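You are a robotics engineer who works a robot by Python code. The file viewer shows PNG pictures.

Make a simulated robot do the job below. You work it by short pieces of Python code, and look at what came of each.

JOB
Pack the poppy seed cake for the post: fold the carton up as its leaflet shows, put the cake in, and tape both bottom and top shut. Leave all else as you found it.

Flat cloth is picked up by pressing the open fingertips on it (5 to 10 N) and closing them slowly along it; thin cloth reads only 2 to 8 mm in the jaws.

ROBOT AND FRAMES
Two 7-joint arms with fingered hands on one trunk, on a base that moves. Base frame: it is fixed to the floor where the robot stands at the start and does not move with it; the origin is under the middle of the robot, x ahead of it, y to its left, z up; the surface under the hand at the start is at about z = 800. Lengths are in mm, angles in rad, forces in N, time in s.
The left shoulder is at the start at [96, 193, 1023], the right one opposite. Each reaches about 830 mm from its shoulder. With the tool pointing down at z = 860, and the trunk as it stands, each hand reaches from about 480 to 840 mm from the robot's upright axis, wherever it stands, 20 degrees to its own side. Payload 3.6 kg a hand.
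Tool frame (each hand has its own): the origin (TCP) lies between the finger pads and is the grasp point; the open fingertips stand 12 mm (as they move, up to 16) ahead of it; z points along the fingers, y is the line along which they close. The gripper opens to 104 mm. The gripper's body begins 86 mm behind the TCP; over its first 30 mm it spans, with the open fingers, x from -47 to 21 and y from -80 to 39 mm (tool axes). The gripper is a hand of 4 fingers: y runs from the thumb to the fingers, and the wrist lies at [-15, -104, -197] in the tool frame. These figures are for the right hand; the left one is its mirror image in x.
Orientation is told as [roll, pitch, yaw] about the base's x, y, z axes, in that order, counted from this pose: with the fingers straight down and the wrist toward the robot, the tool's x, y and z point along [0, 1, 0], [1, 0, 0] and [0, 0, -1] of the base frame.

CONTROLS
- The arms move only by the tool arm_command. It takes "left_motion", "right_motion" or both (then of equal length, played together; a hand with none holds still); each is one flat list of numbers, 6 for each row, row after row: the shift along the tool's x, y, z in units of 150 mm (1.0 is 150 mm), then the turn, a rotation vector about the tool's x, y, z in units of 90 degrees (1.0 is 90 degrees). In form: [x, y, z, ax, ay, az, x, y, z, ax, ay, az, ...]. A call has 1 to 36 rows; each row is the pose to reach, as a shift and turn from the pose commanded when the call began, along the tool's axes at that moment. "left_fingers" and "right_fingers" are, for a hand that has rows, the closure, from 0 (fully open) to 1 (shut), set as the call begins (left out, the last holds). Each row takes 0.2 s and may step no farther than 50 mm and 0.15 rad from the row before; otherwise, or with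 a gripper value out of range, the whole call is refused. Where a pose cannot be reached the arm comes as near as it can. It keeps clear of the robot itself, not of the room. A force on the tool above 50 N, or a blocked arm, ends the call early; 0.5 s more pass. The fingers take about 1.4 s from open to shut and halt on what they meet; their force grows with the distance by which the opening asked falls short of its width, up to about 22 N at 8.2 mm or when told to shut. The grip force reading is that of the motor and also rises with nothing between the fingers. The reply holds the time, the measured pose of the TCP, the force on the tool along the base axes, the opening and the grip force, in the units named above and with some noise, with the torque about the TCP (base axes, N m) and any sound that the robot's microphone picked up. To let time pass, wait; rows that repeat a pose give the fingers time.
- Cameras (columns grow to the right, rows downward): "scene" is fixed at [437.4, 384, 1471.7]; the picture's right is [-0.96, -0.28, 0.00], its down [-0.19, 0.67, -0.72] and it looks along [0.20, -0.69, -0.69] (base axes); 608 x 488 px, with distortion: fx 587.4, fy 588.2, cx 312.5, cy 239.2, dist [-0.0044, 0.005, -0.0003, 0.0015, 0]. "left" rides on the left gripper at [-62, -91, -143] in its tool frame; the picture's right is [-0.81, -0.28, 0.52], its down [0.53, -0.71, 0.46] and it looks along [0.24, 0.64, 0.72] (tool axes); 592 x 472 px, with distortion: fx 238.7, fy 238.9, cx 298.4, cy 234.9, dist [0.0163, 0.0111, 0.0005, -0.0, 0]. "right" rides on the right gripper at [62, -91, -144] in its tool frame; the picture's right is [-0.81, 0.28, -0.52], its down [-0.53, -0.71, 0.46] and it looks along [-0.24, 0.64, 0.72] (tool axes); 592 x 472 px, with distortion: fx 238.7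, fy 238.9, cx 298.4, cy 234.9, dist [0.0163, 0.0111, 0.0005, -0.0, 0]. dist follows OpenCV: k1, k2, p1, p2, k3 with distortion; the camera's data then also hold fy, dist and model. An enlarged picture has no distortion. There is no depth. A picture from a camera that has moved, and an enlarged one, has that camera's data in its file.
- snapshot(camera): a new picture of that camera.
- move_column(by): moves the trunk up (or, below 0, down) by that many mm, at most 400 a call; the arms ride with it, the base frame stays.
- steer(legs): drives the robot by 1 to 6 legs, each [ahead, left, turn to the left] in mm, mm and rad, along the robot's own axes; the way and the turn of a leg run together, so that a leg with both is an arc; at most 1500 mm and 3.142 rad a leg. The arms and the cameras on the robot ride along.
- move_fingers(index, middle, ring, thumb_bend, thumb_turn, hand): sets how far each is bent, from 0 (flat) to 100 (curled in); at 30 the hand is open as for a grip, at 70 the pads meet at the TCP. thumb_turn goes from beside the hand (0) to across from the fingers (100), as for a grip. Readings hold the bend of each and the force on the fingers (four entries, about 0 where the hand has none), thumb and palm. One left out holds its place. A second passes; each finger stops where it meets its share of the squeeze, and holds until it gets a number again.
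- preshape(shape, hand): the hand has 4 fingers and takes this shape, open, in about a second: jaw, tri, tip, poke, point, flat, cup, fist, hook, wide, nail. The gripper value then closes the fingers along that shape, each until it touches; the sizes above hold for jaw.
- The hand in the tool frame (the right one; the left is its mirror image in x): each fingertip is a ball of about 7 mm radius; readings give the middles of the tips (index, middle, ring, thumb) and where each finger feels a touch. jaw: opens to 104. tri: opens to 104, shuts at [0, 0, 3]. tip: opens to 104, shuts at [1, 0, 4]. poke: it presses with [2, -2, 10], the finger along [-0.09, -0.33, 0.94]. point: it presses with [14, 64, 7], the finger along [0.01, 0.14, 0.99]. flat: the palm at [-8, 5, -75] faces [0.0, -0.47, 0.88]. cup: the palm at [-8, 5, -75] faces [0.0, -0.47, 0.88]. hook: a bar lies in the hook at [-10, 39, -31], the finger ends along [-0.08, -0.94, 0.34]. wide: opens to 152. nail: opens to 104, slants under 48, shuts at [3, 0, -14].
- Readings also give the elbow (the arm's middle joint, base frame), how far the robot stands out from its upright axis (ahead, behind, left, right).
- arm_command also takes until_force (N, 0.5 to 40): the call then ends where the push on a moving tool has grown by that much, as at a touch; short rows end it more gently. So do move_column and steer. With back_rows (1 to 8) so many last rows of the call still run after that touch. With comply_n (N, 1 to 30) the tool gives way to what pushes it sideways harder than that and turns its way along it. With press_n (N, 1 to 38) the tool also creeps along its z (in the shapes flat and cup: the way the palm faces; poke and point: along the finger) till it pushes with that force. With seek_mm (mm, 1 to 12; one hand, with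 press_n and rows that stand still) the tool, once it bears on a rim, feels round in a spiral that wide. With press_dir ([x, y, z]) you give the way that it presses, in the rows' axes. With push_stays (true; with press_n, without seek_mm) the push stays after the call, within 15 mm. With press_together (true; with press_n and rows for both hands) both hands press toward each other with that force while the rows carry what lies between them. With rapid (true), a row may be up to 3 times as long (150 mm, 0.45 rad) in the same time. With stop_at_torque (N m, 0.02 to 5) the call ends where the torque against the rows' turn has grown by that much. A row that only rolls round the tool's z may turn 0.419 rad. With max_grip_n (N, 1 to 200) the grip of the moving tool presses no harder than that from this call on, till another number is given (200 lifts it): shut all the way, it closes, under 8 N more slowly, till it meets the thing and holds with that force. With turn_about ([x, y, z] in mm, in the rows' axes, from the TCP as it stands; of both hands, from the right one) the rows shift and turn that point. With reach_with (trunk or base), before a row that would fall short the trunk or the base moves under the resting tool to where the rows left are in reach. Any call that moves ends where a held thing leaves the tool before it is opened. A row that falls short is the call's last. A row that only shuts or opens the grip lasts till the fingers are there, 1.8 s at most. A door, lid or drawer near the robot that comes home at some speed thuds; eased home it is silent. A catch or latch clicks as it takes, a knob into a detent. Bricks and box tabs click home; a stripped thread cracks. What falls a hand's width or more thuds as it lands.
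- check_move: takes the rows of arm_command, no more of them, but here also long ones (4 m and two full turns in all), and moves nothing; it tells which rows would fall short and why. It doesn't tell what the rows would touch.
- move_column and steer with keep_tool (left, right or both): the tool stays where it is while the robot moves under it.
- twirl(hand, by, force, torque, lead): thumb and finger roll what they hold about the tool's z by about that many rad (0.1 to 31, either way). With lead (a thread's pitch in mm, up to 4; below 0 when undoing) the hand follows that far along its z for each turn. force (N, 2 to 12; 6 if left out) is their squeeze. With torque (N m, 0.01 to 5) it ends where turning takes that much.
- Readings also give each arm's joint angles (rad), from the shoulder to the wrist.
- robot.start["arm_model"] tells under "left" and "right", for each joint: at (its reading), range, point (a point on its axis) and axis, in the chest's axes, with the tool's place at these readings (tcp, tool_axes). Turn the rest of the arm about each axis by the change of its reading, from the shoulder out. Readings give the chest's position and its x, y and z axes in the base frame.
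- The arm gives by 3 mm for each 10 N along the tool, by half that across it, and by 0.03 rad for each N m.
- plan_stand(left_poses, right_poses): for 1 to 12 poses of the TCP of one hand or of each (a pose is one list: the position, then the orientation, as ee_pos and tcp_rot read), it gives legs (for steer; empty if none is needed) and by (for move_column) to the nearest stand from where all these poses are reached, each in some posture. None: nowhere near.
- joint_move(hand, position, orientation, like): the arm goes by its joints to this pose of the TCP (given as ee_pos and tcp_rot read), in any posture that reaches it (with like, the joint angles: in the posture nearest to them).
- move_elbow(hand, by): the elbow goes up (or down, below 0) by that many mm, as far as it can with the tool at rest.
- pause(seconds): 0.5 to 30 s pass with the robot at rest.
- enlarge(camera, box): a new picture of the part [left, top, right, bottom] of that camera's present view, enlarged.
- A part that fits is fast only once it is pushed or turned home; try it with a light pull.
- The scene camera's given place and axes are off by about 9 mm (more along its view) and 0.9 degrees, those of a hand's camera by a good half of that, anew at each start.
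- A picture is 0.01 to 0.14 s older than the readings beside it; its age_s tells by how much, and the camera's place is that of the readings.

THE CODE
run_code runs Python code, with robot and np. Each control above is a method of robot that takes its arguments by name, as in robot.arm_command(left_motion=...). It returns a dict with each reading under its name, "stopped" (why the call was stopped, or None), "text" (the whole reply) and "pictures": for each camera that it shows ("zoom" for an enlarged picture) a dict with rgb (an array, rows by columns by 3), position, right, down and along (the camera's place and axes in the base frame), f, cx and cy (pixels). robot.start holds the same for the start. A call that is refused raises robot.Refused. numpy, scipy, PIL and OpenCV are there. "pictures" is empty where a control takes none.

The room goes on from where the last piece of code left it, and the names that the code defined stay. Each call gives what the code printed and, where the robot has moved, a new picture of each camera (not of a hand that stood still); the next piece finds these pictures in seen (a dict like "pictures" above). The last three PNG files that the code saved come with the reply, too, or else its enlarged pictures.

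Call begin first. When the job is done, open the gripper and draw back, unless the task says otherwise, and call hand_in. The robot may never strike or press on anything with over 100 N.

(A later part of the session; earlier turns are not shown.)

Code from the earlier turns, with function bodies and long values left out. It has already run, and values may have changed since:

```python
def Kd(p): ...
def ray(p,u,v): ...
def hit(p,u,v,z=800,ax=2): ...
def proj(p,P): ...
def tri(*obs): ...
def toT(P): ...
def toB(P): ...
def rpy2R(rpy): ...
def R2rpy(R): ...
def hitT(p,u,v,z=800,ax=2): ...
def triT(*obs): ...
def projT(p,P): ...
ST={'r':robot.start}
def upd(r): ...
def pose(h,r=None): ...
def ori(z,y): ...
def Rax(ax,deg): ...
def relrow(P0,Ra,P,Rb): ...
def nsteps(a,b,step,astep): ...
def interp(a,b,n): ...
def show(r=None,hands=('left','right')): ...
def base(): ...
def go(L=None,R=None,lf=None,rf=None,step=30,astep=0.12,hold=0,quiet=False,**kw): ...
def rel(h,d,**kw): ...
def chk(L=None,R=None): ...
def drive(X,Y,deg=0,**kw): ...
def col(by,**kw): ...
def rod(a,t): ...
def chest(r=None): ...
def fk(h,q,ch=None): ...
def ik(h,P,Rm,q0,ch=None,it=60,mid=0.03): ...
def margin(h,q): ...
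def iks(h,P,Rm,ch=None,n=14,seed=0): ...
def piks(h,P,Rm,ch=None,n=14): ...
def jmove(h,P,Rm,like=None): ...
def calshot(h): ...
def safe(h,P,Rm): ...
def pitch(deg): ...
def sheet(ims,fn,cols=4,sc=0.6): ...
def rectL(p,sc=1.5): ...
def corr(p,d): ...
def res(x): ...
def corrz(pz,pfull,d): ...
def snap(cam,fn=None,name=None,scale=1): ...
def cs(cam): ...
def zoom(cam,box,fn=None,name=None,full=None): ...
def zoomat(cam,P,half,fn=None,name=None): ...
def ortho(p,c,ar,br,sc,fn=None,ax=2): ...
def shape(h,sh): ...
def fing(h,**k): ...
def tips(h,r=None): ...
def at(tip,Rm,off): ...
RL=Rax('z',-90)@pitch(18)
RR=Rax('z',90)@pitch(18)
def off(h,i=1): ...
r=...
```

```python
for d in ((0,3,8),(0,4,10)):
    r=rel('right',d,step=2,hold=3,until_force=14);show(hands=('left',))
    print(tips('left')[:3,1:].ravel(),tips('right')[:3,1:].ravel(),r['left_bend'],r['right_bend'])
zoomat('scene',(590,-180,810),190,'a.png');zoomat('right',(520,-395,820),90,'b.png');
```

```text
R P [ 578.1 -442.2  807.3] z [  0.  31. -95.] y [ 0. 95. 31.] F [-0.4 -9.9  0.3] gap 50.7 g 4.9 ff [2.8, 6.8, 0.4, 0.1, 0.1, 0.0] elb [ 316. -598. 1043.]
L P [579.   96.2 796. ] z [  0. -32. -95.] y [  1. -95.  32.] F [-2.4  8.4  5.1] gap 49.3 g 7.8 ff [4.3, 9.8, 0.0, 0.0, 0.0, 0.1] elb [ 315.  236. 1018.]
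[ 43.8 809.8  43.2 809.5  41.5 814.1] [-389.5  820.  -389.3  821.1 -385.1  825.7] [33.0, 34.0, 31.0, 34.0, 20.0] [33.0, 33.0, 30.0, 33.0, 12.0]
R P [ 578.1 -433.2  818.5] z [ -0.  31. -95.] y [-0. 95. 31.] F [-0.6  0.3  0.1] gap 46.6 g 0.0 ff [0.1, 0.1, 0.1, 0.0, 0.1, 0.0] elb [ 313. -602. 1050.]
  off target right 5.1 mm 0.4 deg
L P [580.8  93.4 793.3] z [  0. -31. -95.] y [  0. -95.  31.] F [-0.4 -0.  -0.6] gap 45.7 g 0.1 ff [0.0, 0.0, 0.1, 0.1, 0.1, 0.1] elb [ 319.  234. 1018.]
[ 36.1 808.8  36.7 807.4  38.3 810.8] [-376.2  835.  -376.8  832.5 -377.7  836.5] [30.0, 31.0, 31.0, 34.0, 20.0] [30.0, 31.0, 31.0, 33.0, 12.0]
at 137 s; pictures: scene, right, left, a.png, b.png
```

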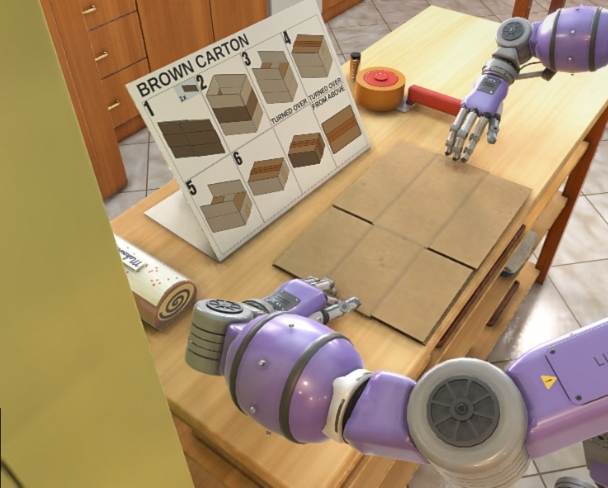

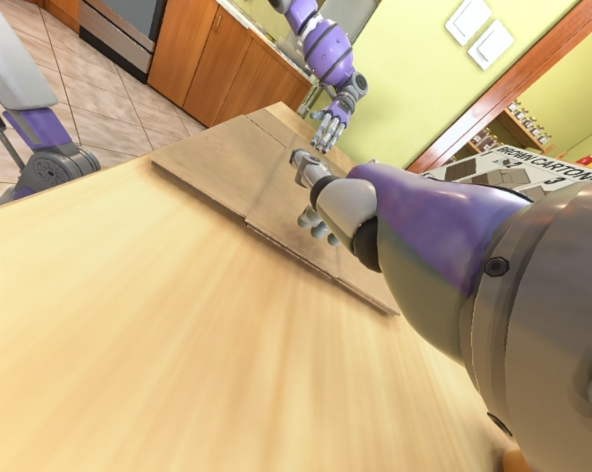

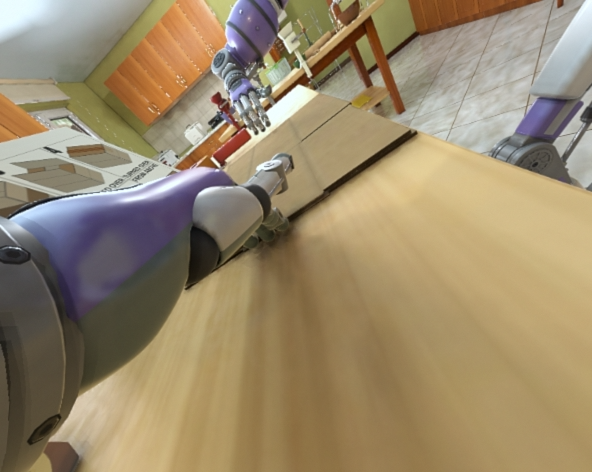

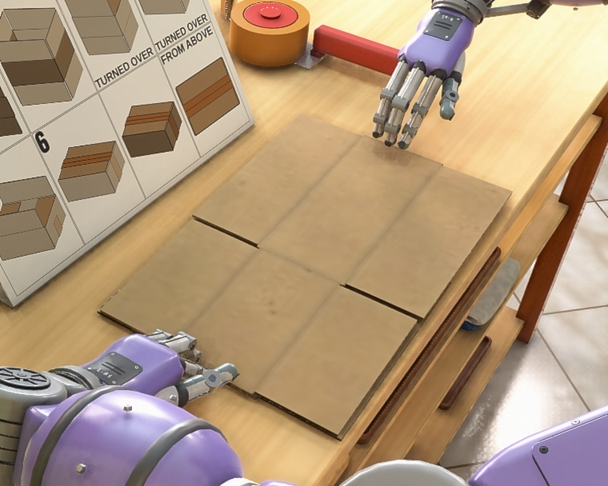

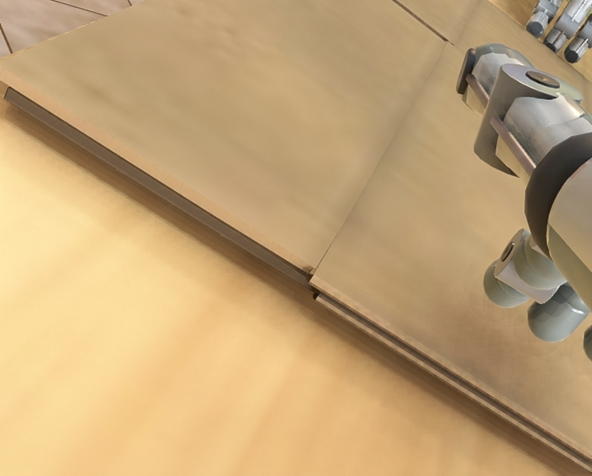

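```python
go(L=(pose('left')[0]+[0,20,90],None),R=(pose('right')[0]+[0,-20,80],None))
shape('left','flat');shape('right','flat')
def Rf(f,n):
    f=np.array(f,float);f/=np.linalg.norm(f);n=np.array(n,float);n=n-f*(n@f);n/=np.linalg.norm(n)
    return ori(0.47*f+0.883*n,0.883*f-0.47*n)
def Rpalm(h,psi,lean=0,yaw=0):
    sg=1 if h=='right' else -1
    return Rax('z',yaw)@Rax('x',sg*lean)@Rax('y',-psi)@Rf([0,0,-1],[0,sg,0])
MT={'left':np.array([10.9,105.9,-19.4]),'right':np.array([-10.3,105.8,-20.5])}
for h,tp,psi,ln in [('right',(580,-405,807),21,0),('right',(580,-405,810),21,35),('right',(580,-225,930),21,0),('right',(580,-120,930),21,-20),('right',(600,-225,935),85,0),('left',(580,35,807),21,35),('left',(580,35,860),0,0),('left',(600,35,935),85,0)]:
    Rm=Rpalm(h,psi,ln);print(tp,psi,ln);piks(h,at(tp,Rm,MT[h]),Rm)
p=snap('scene');ortho(p,806,(400,800),(-450,100),2,'a.png');
```

```text
L P [581.4 113.7 882.2] z [ -0. -31. -95.] y [  0. -95.  31.] F [-0.4  0.2  0.2] gap 45.7 g 0.1 ff [0.0, 0.0, 0.0, 0.1, 0.0, 0.0] elb [ 308.  256. 1052.]
R P [ 577.8 -451.6  898.4] z [ -0.  31. -95.] y [-0. 95. 31.] F [ 0.4 -0.1 -0.3] gap 46.6 g 0.0 ff [0.0, 0.1, 0.0, 0.0, 0.1, 0.0] elb [ 306. -615. 1084.]
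(580, -405, 807) 21 0
right [1.84, 1.2, -1.57, 2.0, 1.46, -0.84, 2.27] m 0.52 elb [ 265. -648. 1111.] wr [ 479. -462. 1056.]
right [0.96, 0.87, -0.39, 2.0, 1.19, -1.39, 2.12] m 0.52 elb [ 241. -600.  968.] wr [ 479. -462. 1056.]
right [1.6, 1.18, -1.28, 2.0, -1.73, 0.94, -0.89] m 0.52 elb [ 258. -647. 1085.] wr [ 479. -462. 1056.]
right [1.1, 1.02, -0.63, 2.0, -1.86, 1.23, -0.96] m 0.52 elb [ 245. -625. 1009.] wr [ 479. -462. 1056.]
(580, -405, 810) 21 35
right [1.41, 1.31, -1.27, 1.65, -0.53, 0.78, -1.93] m 0.86 elb [ 217. -663. 1084.] wr [ 479. -595.  981.]
right [0.94, 1.2, -0.66, 1.66, -0.82, 0.89, -1.73] m 0.86 elb [ 202. -654. 1038.] wr [ 479. -595.  981.]
right [0.69, 0.84, -0.05, 1.66, -1.3, 1.26, -1.5] m 0.75 elb [ 192. -600.  944.] wr [ 479. -595.  981.]
right [0.69, 0.76, 0.04, 1.65, 1.77, -1.35, 1.66] m 0.66 elb [ 195. -584.  928.] wr [ 479. -595.  981.]
(580, -225, 930) 21 0
right [1.93, 0.7, -1.27, 2.04, -1.81, 1.28, -0.32] m 0.47 elb [ 383. -547. 1114.] wr [ 479. -282. 1179.]
right [2.0, 0.71, -1.36, 2.04, 1.36, -1.23, 2.84] m 0.17 elb [ 383. -550. 1130.] wr [ 479. -282. 1179.]
(580, -120, 930) 21 -20
right [2.25, 0.11, -1.63, 1.65, -1.74, 1.4, -0.15] m 0.51 elb [ 437. -375. 1194.] wr [ 479.  -89. 1184.]
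right [2.03, 0.1, -1.38, 1.65, 1.19, -1.63, 2.93] m 0.08 elb [ 441. -371. 1132.] wr [ 479.  -89. 1184.]
(600, -225, 935) 85 0
right [1.83, 0.68, -2.11, 2.32, -0.65, -1.36, -2.78] m 0.19 elb [ 373. -546. 1065.] wr [ 332. -282.  954.]
right [0.38, 0.24, -0.49, 2.32, -0.13, -0.61, 1.86] m 0.19 elb [ 110. -428.  839.] wr [ 332. -282.  954.]
right [1.18, 0.78, -1.4, 2.32, 2.47, 1.03, -0.08] m 0.19 elb [ 280. -567.  956.] wr [ 332. -282.  954.]
right [0.22, -0.19, -0.24, 2.32, -2.76, 0.67, -2.11] m 0.1 elb [  64. -302.  846.] wr [ 332. -282.  954.]
(580, 35, 807) 21 35
left [1.73, 1.3, -1.67, 1.69, -0.38, 0.69, -2.03] m 0.82 elb [ 232.  309. 1103.] wr [480. 226. 978.]
left [0.98, 1.2, -0.71, 1.69, -0.84, 0.84, -1.71] m 0.82 elb [ 206.  300. 1038.] wr [480. 226. 978.]
left [0.69, 0.81, -0.06, 1.69, -1.34, 1.24, -1.47] m 0.77 elb [193. 241. 937.] wr [480. 226. 978.]
left [0.69, 0.73, 0.02, 1.69, 1.73, -1.33, 1.69] m 0.68 elb [196. 225. 921.] wr [480. 226. 978.]
(580, 35, 860) 0 0
left [2.03, 0.95, -1.54, 1.63, 1.88, -1.29, 2.2] m 0.72 elb [ 334.  252. 1135.] wr [ 576.   93. 1129.]
left [1.8, 0.92, -1.21, 1.63, -1.4, 1.44, -0.9] m 0.57 elb [ 333.  248. 1095.] wr [ 576.   93. 1129.]
left [-0.57, 2.33, 0.8, 1.63, -0.8, 0.95, -1.17] m 0.23 elb [ 342.  227. 1235.] wr [ 576.   93. 1129.]
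(600, 35, 935) 85 0
left [0.17, 0.69, -0.04, 2.34, 0.46, -0.32, 1.79] m 0.18 elb [ 72. 214. 909.] wr [331.  93. 954.]
left [1.17, 1.36, -1.39, 2.34, 2.14, 0.69, 0.52] m 0.18 elb [ 189.  315. 1074.] wr [331.  93. 954.]
left [0.21, 0.21, 0.2, 2.34, 1.0, -0.69, 0.99] m 0.18 elb [ 62.  88. 848.] wr [331.  93. 954.]
left [1.01, 1.35, -1.22, 2.34, -0.98, -0.66, -2.66] m 0.18 elb [ 182.  315. 1066.] wr [331.  93. 954.]
at 140 s; pictures: scene, right, left, a.png
```

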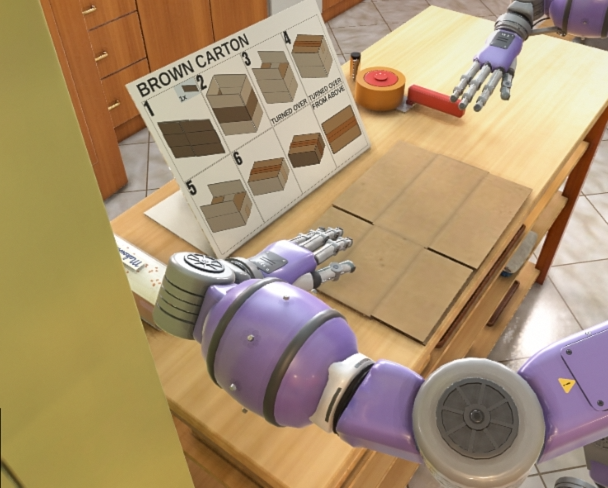

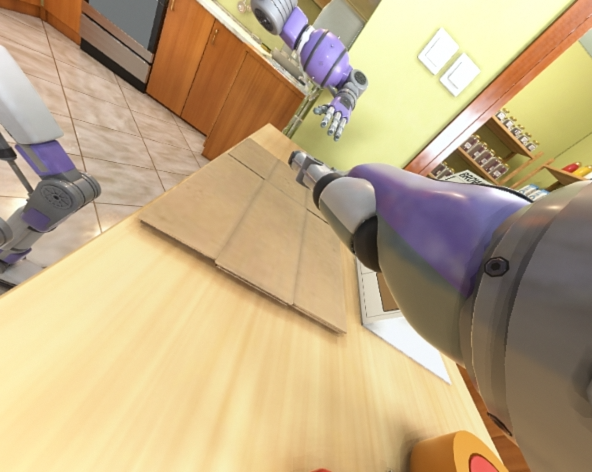

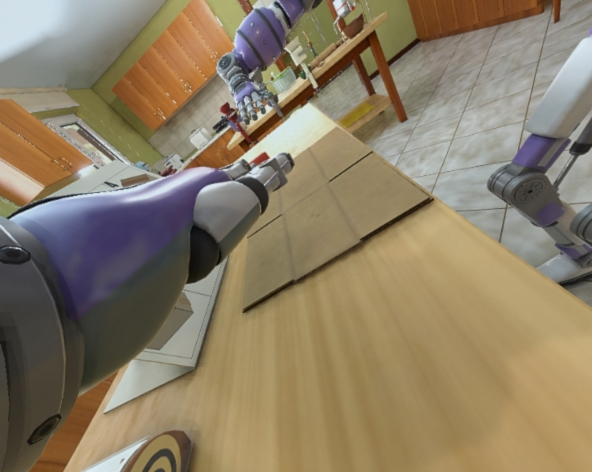

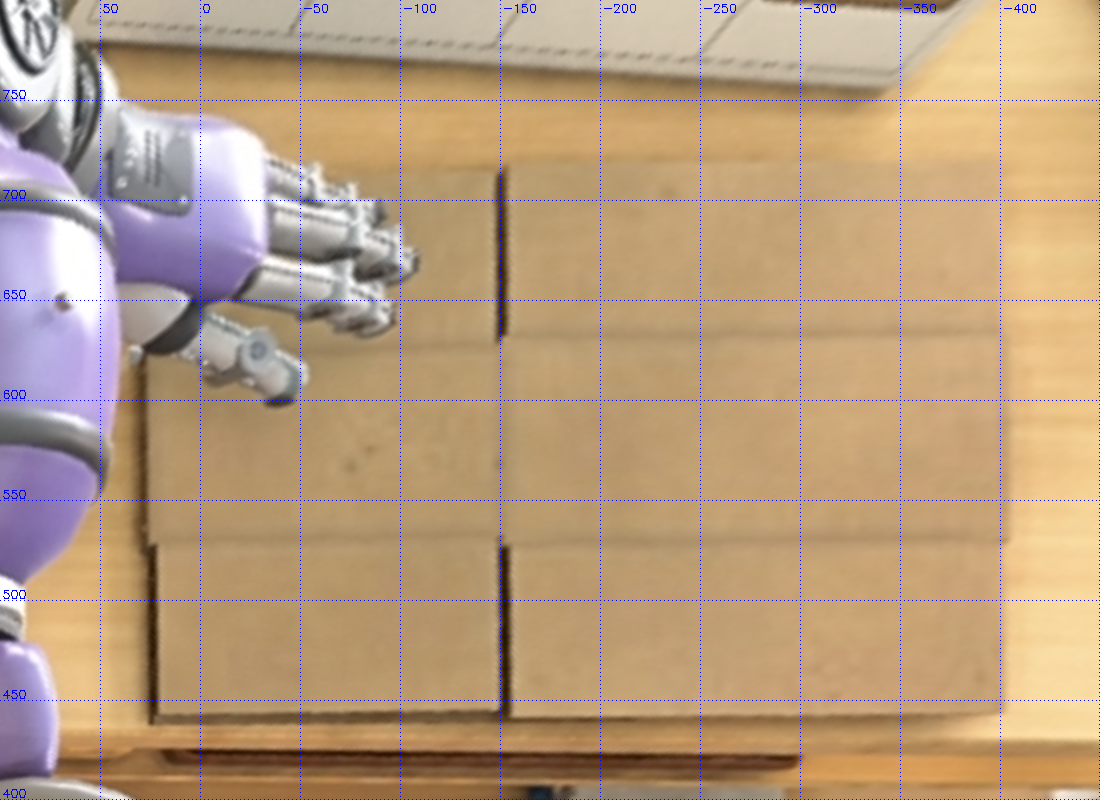

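```python
drive(10,-176)
RLp=Rpalm('left',21,28);RRp=Rpalm('right',21,0)
wl=[((520,110,960),Rax('z',-30)@pitch(10)),((540,110,950),Rax('z',30)@pitch(10)),(at((590,55,900),RLp,MT['left']),RLp),(at((590,50,830),RLp,MT['left']),RLp)]
wr=[((520,-450,960),Rax('z',30)@pitch(10)),((540,-450,950),Rax('z',-30)@pitch(10)),(at((590,-425,900),RRp,MT['right']),RRp),(at((590,-420,830),RRp,MT['right']),RRp)]
c=chk(L=wl,R=wr)
if 'every row is in reach' in c['text']:
    go(L=wl,R=wr);print(tips('left'));print(tips('right'));print(ST['r']['left_joint angles'],ST['r']['right_joint angles'])
```

```text
base T [  13.5 -168.9] heading rel 0.1 chest [  68.8 -174.7 1156.9] trunk [-380.0, 156.0] out [580.0, 264.0, 536.0, 539.0]
every row is in reach
left fingertips at the last pose, as now bent (base frame): [[591.0, -154.0, 847.0], [572.0, -157.0, 831.0], [549.0, -152.0, 834.0], [610.0, -134.0, 893.0]]
right fingertips at the last pose, as now bent (base frame): [[426.0, -599.0, 848.0], [409.0, -597.0, 830.0], [386.0, -589.0, 830.0], [434.0, -607.0, 901.0]]
L P [571.9  29.7 935.4] z [ 17. -99.   3.] y [ 32.   3. -95.] F [-0.1  0.8  0.5] gap 95.9 g 0.0 ff [0.0, 0.0, 0.1, 0.1, 0.1, 0.1] elb [208. 267. 999.]
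R P [ 569.4 -352.1  911.7] z [ 17.  88. -44.] y [ 32. -47. -82.] F [ 0.4  0.6 -0.4] gap 0.3 g 0.0 ff [0.0, 0.0, 0.0, 0.0, 0.1, 0.0] elb [ 245. -626. 1066.]
[[609.1  59.5 848. ]
 [592.7  49.4 830.3]
 [569.6  46.9 835.1]
 [620.4  84.8 892.7]]
[[ 606.4 -413.7  848.2]
 [ 589.8 -418.8  829.1]
 [ 566.2 -419.4  829.2]
 [ 617.2 -420.6  900.5]]
[1.068, 0.96, -0.469, 1.557, 1.873, -1.133, 1.7] [1.522, 1.052, -1.037, 1.773, 1.477, -1.11, 2.089]
at 150 s; pictures: scene, right, left
```

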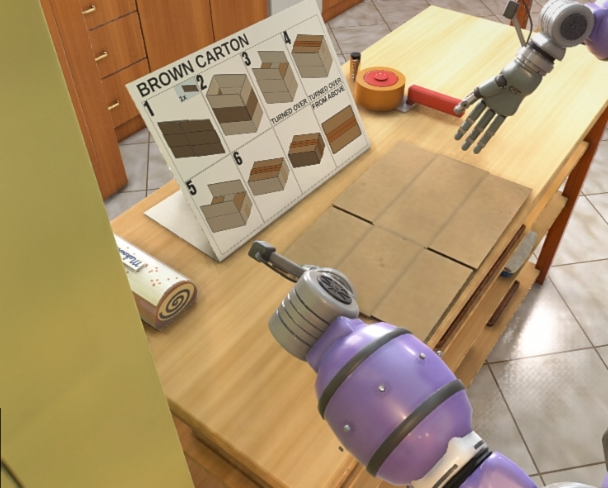

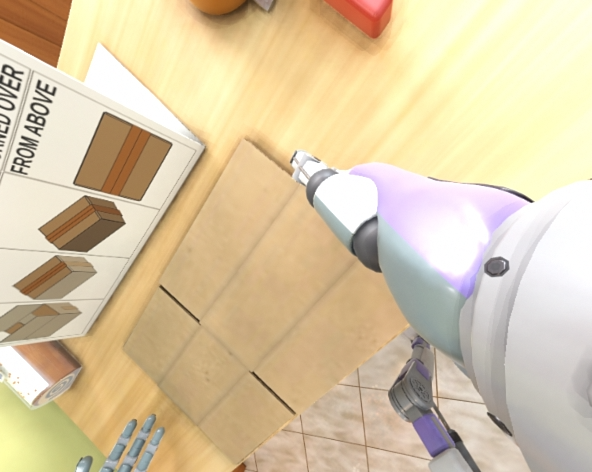

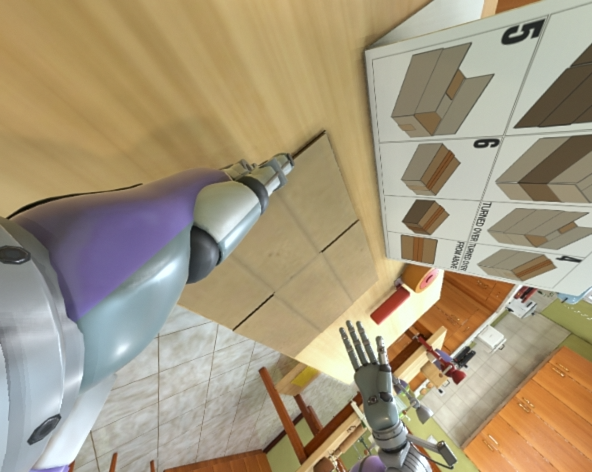

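```python
for h in ('left','right'):
    r=rel(h,(0,0,-30),step=3,until_force=2);print(tips(h)[:3].ravel())
tl=tips('left')[1];tr=tips('right')[1]
go(L=(pose('left')[0]+[-2,34-tl[1],0.5],None),R=(pose('right')[0]+[0,-408-tr[1],1.0],None),step=3,hold=2)
print(tips('left')[:3].ravel());print(tips('right')[:3].ravel())
r=rel('right',(0,24,0),step=1.5,until_force=8);show(hands=('left',))
print(tips('left')[:3].ravel());print(tips('right')[:3].ravel())
zoomat('left',(590,-398,810),40,'a.png');zoomat('right',(590,27,805),40,'b.png');
```

```text
L P [570.5  29.6 913.2] z [ 17. -99.   2.] y [ 32.   3. -95.] F [-1.  -0.9  1.7] gap 95.9 g 0.1 ff [0.0, 2.2, 0.0, 0.1, 0.0, 0.0] elb [204. 264. 988.]
STOPPED: stopped in row 10 (left hand): the force on the tool changed by as much as was asked; the commanded pose now lies on the row's line, as far along as the tool got
  off target left 7.9 mm 0.2 deg
[607.7  59.5 825.9 592.2  50.2 809.9 568.1  47.  812.9]
R P [ 569.5 -352.7  891. ] z [ 17.  88. -44.] y [ 32. -47. -82.] F [-1.   0.2  0.3] gap 0.3 g 0.1 ff [0.0, 0.7, 0.0, 0.0, 0.0, 0.0] elb [ 239. -627. 1054.]
STOPPED: stopped in row 9 (right hand): the force on the tool changed by as much as was asked; the commanded pose now lies on the row's line, as far along as the tool got
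  off target right 9.2 mm 0.2 deg
[ 606.2 -415.4  826.3  589.8 -419.7  808.6  566.2 -420.3  808.6]
L P [569.8  13.4 913.2] z [ 17. -99.   3.] y [ 32.   3. -95.] F [-1.1 -0.5  3.5] gap 95.9 g 0.1 ff [0.1, 2.8, 0.0, 0.0, 0.0, 0.0] elb [205. 257. 988.]
R P [ 570.2 -341.8  892. ] z [ 17.  88. -44.] y [ 32. -47. -82.] F [-0.3 -0.2  0.4] gap 0.3 g 0.0 ff [0.1, 0.0, 0.0, 0.0, 0.0, 0.0] elb [ 245. -618. 1054.]
[607.   43.  825.8 590.7  33.7 809.3 567.5  30.4 812.9]
[ 607.3 -401.8  828.5  590.1 -409.9  809.8  567.  -409.2  809.5]
R P [ 570.1 -320.6  892.6] z [ 17.  88. -45.] y [ 32. -48. -82.] F [-0.1 -5.9  0.3] gap 0.3 g 0.1 ff [0.0, 4.1, 1.7, 0.0, 0.1, 0.0] elb [ 254. -610. 1049.]
L P [569.1  14.3 915.9] z [ 17. -99.   2.] y [ 32.   4. -95.] F [-1.1  3.3  7.8] gap 95.9 g 0.1 ff [0.0, 9.3, 0.6, 0.0, 0.0, 0.1] elb [209. 259. 987.]
[606.6  45.  829.  590.   38.9 810.3 566.5  38.3 810.5]
[ 606.1 -384.8  829.4  590.4 -389.7  810.8  566.3 -390.   811.5]
at 161 s; pictures: scene, right, left, a.png, b.png
```

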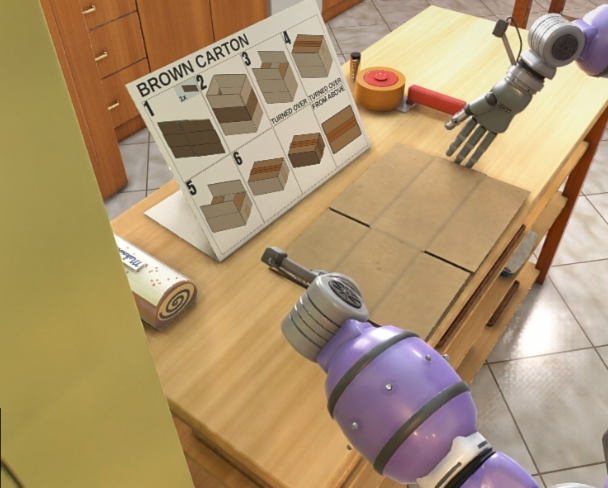

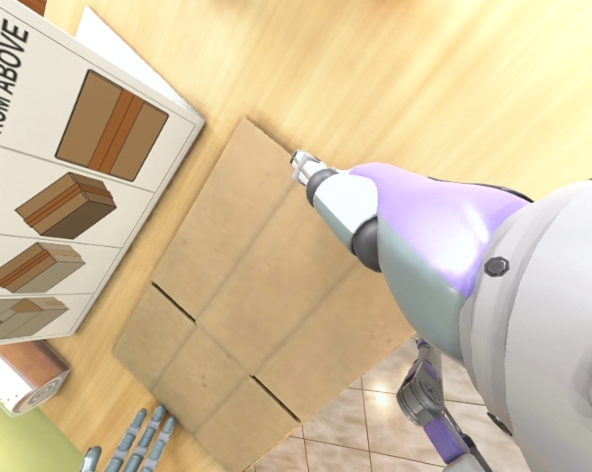

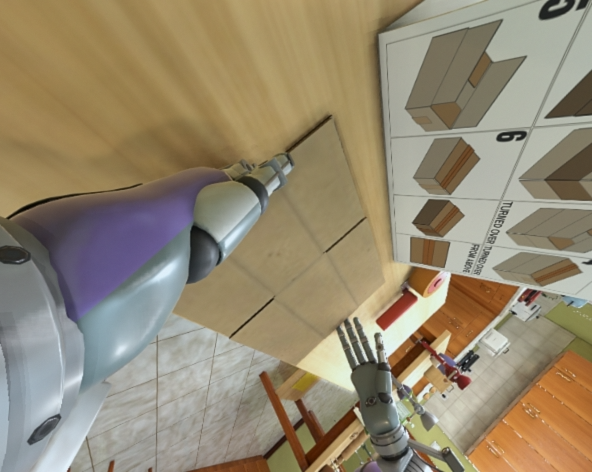

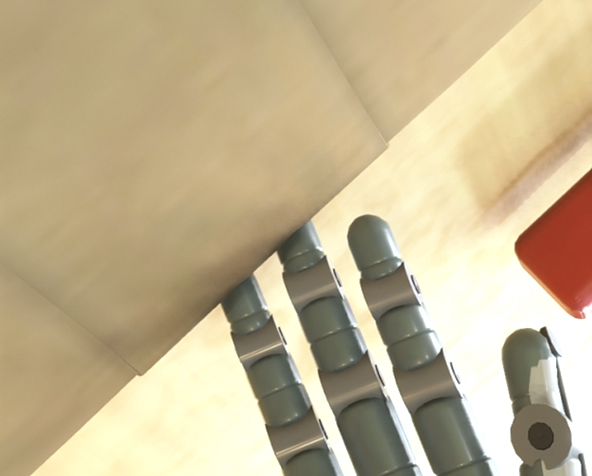

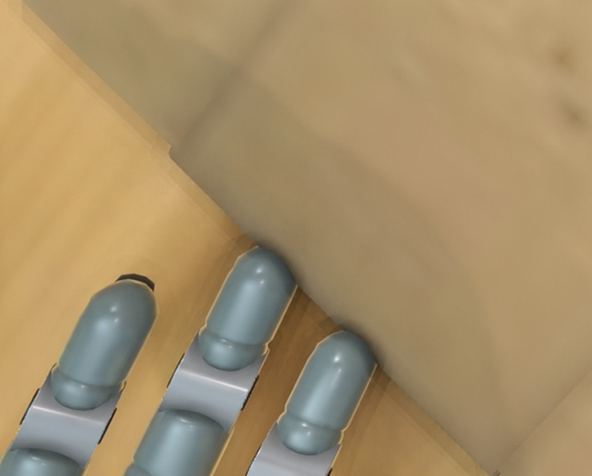

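```python
BT={h:MT[h]+3*np.array([0,0.883,0.47]) for h in MT}
def ball(h):
    P,R=pose(h);return P+R@BT[h]
b0=ball('right');print(b0)
w=[]
for i in range(1,11):
    Rm=Rpalm('right',21,2.8*i);w.append((at(b0+[0,0.35*i,1.0*i],Rm,BT['right']),Rm))
r=go(R=w,hold=2,until_force=15);show(hands=('left',))
print(tips('left')[:3].ravel());print(tips('right')[:3].ravel())
zoomat('scene',(590,-180,810),190,'a.png');zoomat('left',(590,-398,820),60,'b.png');
```

```text
[ 591.4 -389.7  808.9]
R P [ 569.9 -365.5  924.1] z [17. 99.  2.] y [ 32.  -4. -95.] F [-0.1 -5.2 -0.1] gap 0.3 g 0.0 ff [0.1, 2.9, 2.9, 0.1, 0.0, 0.1] elb [ 211. -629. 1030.]
L P [570.3  17.4 914.2] z [ 18. -98.   0.] y [ 32.   5. -95.] F [-0.4  4.9  8.3] gap 95.9 g 0.1 ff [0.0, 6.9, 5.0, 0.0, 0.1, 0.1] elb [206. 263. 989.]
[607.5  49.3 827.6 591.4  38.7 811.6 566.2  49.3 807. ]
[ 606.5 -391.8  839.6  592.4 -386.7  820.4  567.7 -386.3  821.3]
at 164 s; pictures: scene, right, a.png, b.png
```

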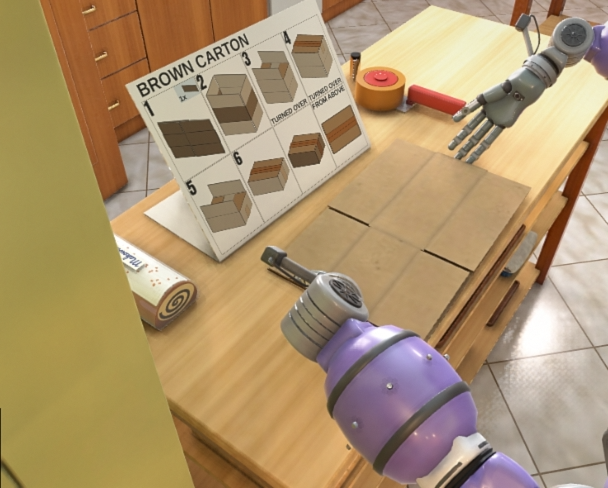

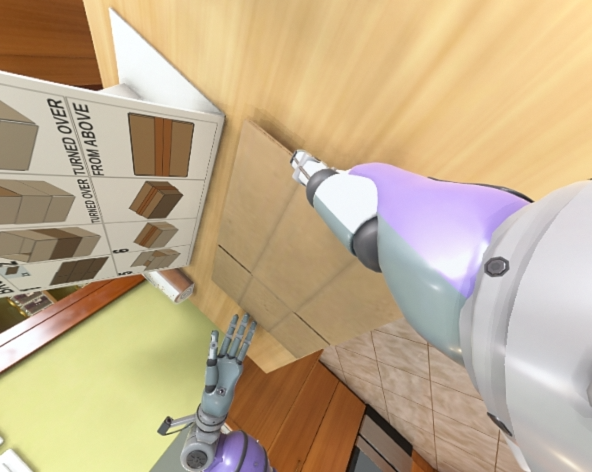

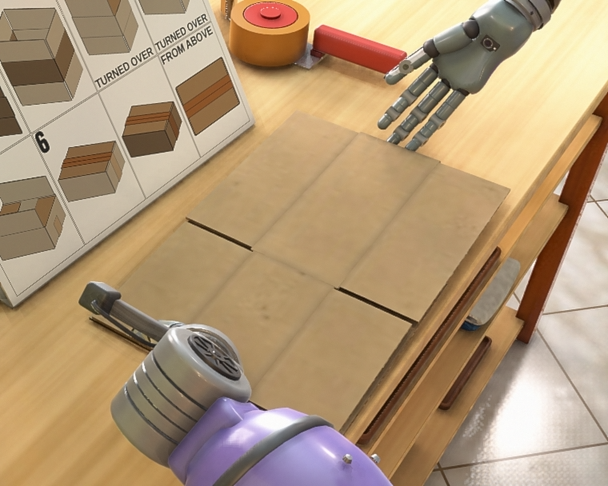

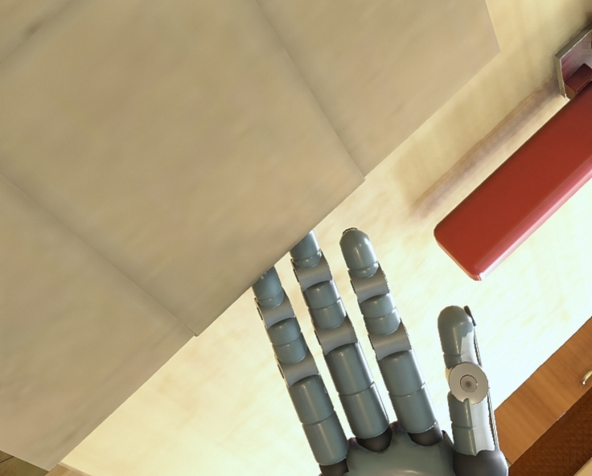

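```python
for d in ((0,4,10),(0,5,12)):
    r=rel('right',d,step=2,hold=3,until_force=14);show(hands=('left',))
    print(tips('left')[:3,1:].ravel(),tips('right')[:3,1:].ravel(),r['left_bend'],r['right_bend'])
zoomat('scene',(520,-180,810),150,'a.png');zoomat('right',(590,30,810),35,'b.png');
```

```text
R P [ 570.4 -363.6  933.5] z [17. 99.  2.] y [ 32.  -4. -95.] F [ 0.8 -6.8  0. ] gap 0.3 g 0.1 ff [0.1, 5.6, 1.0, 0.0, 0.0, 0.0] elb [ 212. -632. 1040.]
L P [569.9  17.2 913.7] z [ 17. -99.   0.] y [ 32.   5. -95.] F [-0.3  4.4  8.1] gap 95.9 g 0.1 ff [0.0, 4.6, 5.3, 0.0, 0.0, 0.0] elb [207. 264. 990.]
[ 49.1 827.1  44.7 807.1  41.3 810. ] [-390.5  847.8 -383.8  830.  -385.9  830.4] [1.0, 0.0, 0.0, 32.0, 0.0] [1.0, 0.0, 1.0, 71.0, 0.0]
R P [ 569.3 -360.   945.7] z [17. 99.  1.] y [ 32.  -4. -95.] F [-0.2 -9.   0.3] gap 0.3 g 0.1 ff [0.0, 6.2, 2.7, 0.0, 0.0, 0.0] elb [ 213. -634. 1042.]
L P [568.6  18.7 914.8] z [ 18. -98.  -0.] y [ 32.   6. -95.] F [-1.3  7.2  6.2] gap 95.9 g 0.1 ff [0.1, 6.5, 4.6, 0.1, 0.1, 0.1] elb [205. 265. 994.]
[ 51.3 828.4  44.2 809.4  41.8 812. ] [-387.   860.  -382.2  841.3 -381.6  845.4] [1.0, 0.0, 1.0, 32.0, 0.0] [1.0, 0.0, 3.0, 71.0, 0.0]
at 169 s; pictures: scene, right, a.png, b.png
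```

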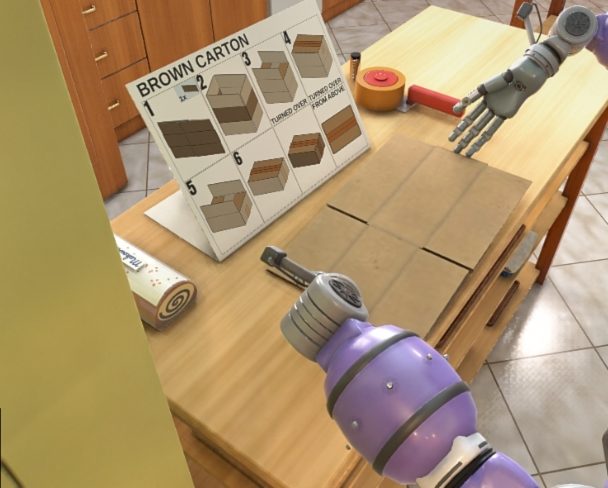

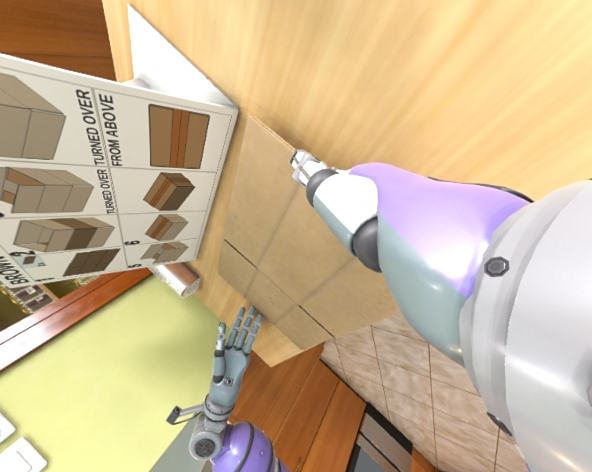

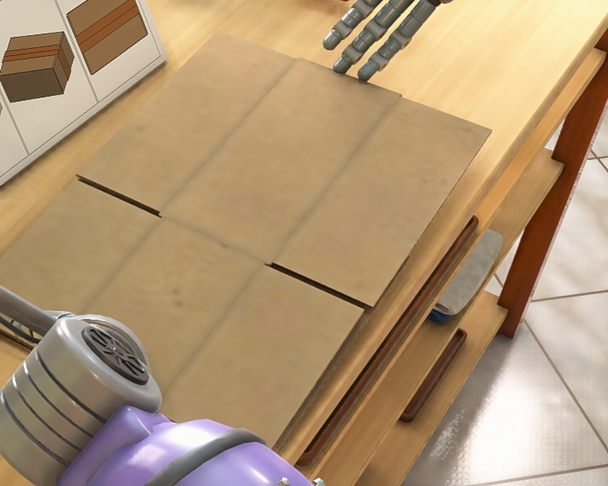

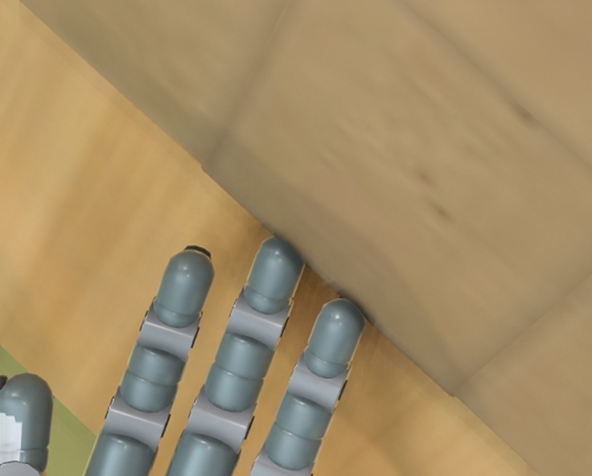

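```python
a=zoomat('left',(590,-380,835),45,'a.png');b=zoomat('scene',(590,-380,835),50,'b.png');c=zoomat('left',(715,-180,820),80,'c.png')
```

```text
at 169 s; pictures: a.png, b.png, c.png
```

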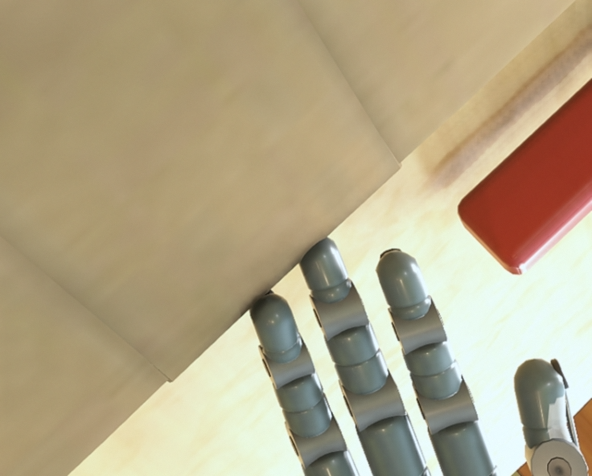

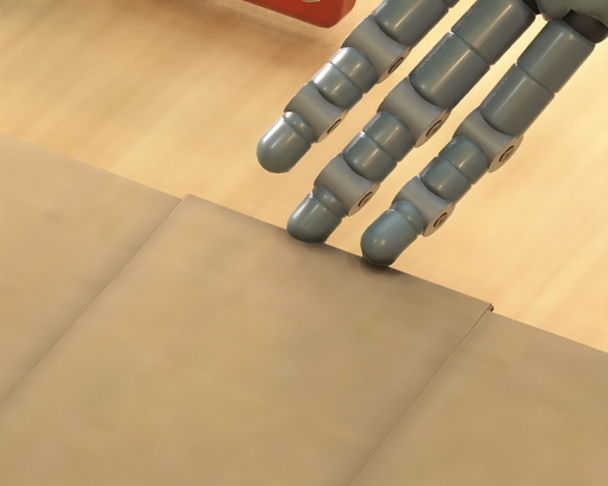

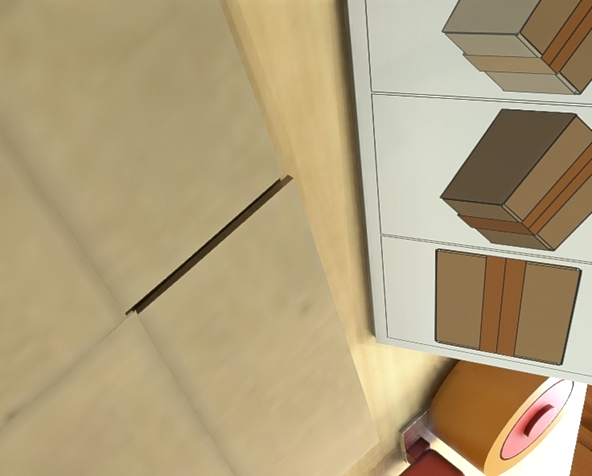

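```python
print(triT((a,401,165),(b,189,194)),triT((a,172,381),(b,492,304)))
d=zoomat('scene',(670,-150,820),50,'a.png')
e=zoomat('right',(630,-370,835),60,'b.png')
print(ball('right'))
```

```text
(array([ 632.4, -381.6,  838.1]), [1.1, 1.1]) (array([ 529.8, -381.8,  838.7]), [0.9, 0.9])
[ 591.2 -381.6  839.5]
at 169 s; pictures: a.png, b.png
```

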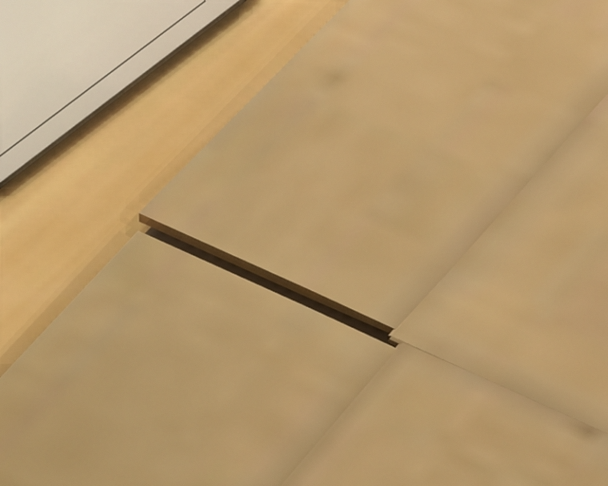

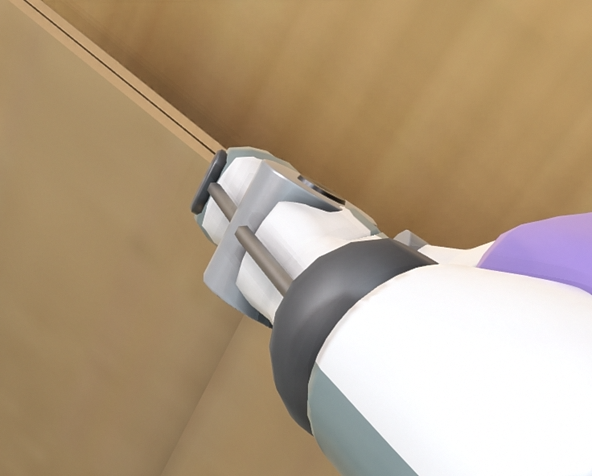

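```python
BT={h:MT[h]+3*np.array([0,0.883,0.47])-4*np.array([0,-0.47,0.883]) for h in MT}
b0=ball('right');print(b0)
w=[]
for i in range(1,9):
    Rm=Rpalm('right',21,28+2*i);w.append((at(b0+[0,1.0*i,0],Rm,BT['right']),Rm))
r=go(R=w,hold=3,until_force=15);show(hands=('left',))
print(tips('left')[:3,1:].ravel(),tips('right')[:3,1:].ravel())
a=zoomat('left',(590,-380,835),45,'a.png');b=zoomat('scene',(590,-250,835),130,'b.png')
```

```text
[ 591.2 -385.1  837.6]
R P [ 571.5 -386.5  946.2] z [17. 94. 28.] y [ 32.  21. -92.] F [ -0.1 -12.4  -0.5] gap 0.3 g 0.0 ff [0.0, 12.0, 0.0, 0.0, 0.0, 0.0] elb [ 204. -624. 1014.]
L P [571.   20.4 913.1] z [ 18. -98.  -1.] y [ 32.   7. -94.] F [-0.8 10.1  7. ] gap 95.9 g 0.1 ff [0.0, 9.2, 1.7, 0.1, 0.0, 0.1] elb [203. 262. 989.]
[ 53.7 827.1  44.7 809.7  44.2 811.3] [-389.6  857.5 -380.8  839.  -380.   840.6]
at 171 s; pictures: scene, right, a.png, b.png
```

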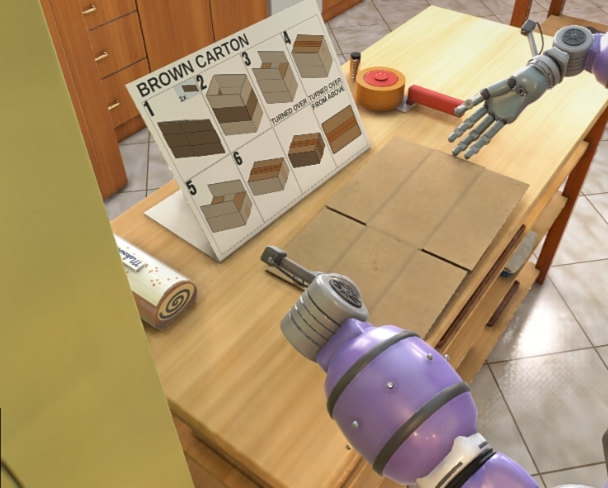

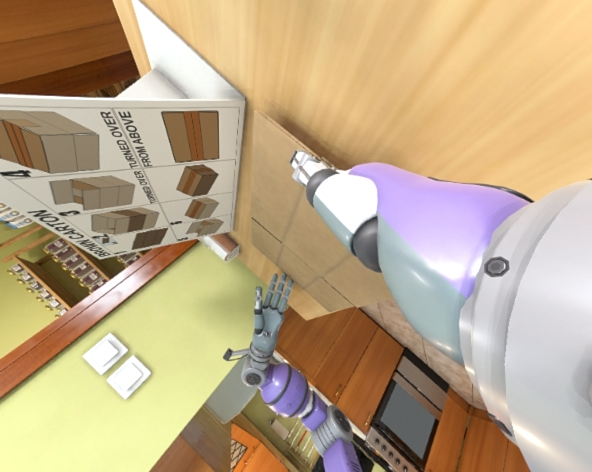

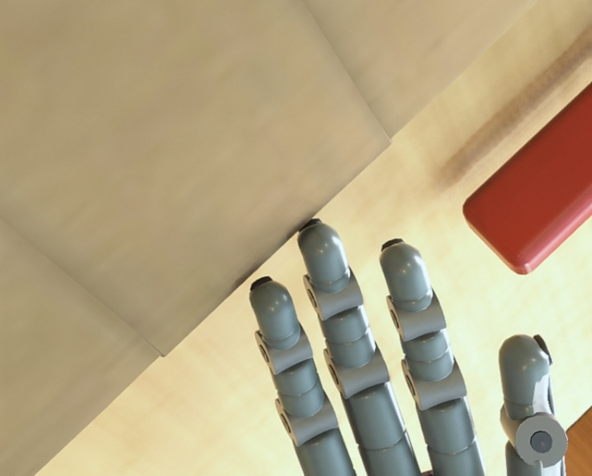

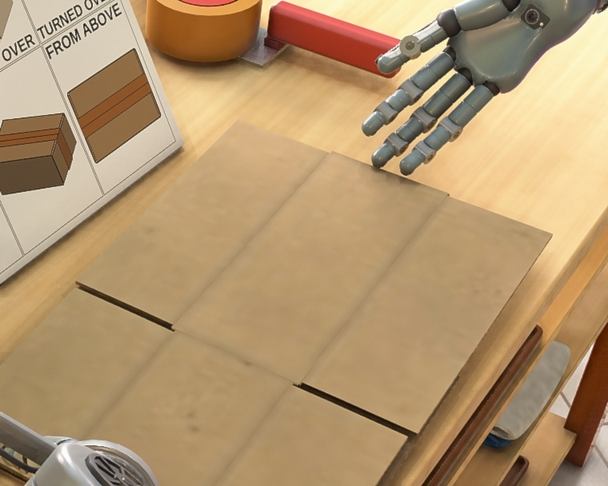

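```python
c=zoomat('left',(680,-135,825),45,'a.png');d=zoomat('scene',(680,-135,825),50,'b.png')
print(triT((a,391,142),(b,331,152)),triT((a,163,356),(b,448,194)))
```

```text
(array([ 632.8, -374.2,  833.1]), [1.2, 1.2]) (array([ 531.3, -377.3,  832.3]), [0.8, 0.8])
at 171 s; pictures: a.png, b.png
```

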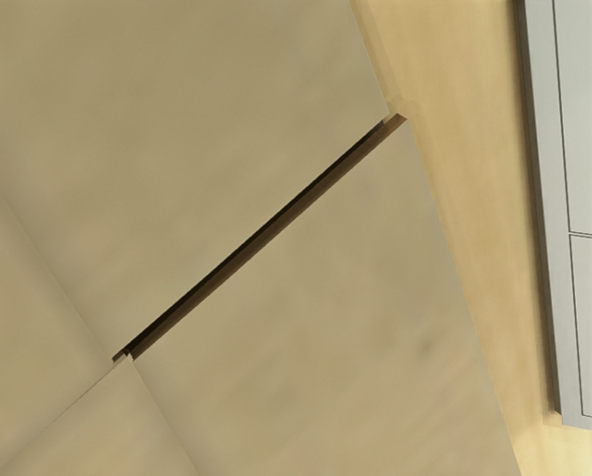

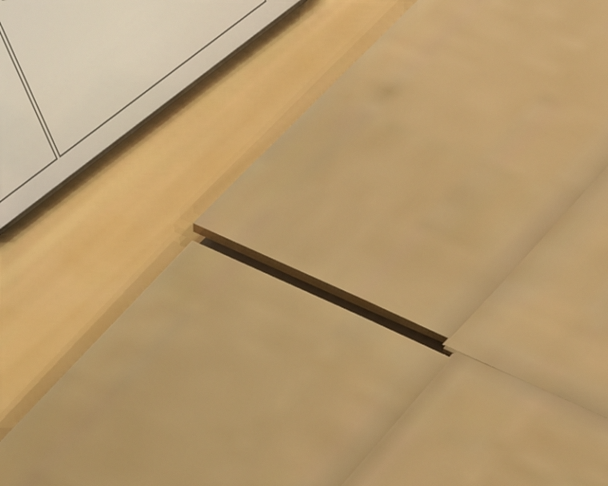

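```python
print(triT((c,407,119),(d,193,224)),triT((c,131,356),(d,447,338)),triT((c,386,118),(d,200,238)))
r=rel('right',(0,-5,-22),step=3,hold=2);show(hands=('left',));print(tips('left')[:3,1:].ravel(),tips('right')[:3,1:].ravel())
a=zoomat('left',(590,-380,815),45,'a.png');b=zoomat('scene',(590,-380,815),50,'b.png')
```

```text
(array([ 712.8, -123.8,  826.1]), [0.9, 0.9]) (array([ 631.8, -131.1,  819.9]), [0.7, 0.7]) (array([ 710.4, -124. ,  822. ]), [0.9, 0.9])
R P [ 570.6 -389.1  924.2] z [17. 94. 29.] y [ 32.  22. -92.] F [ -1.  -10.8  -0.3] gap 0.3 g 0.0 ff [0.0, 10.7, 0.0, 0.0, 0.0, 0.0] elb [ 206. -619. 1005.]
L P [569.7  19.8 914.2] z [ 18. -98.  -1.] y [ 33.   7. -94.] F [-0.7 10.1  7.9] gap 95.9 g 0.1 ff [0.0, 10.1, 3.0, 0.0, 0.0, 0.1] elb [203. 262. 989.]
[ 53.3 828.4  44.2 810.5  44.4 812.2] [-390.5  834.4 -380.6  819.2 -381.8  818.7]
at 174 s; pictures: scene, right, a.png, b.png
```

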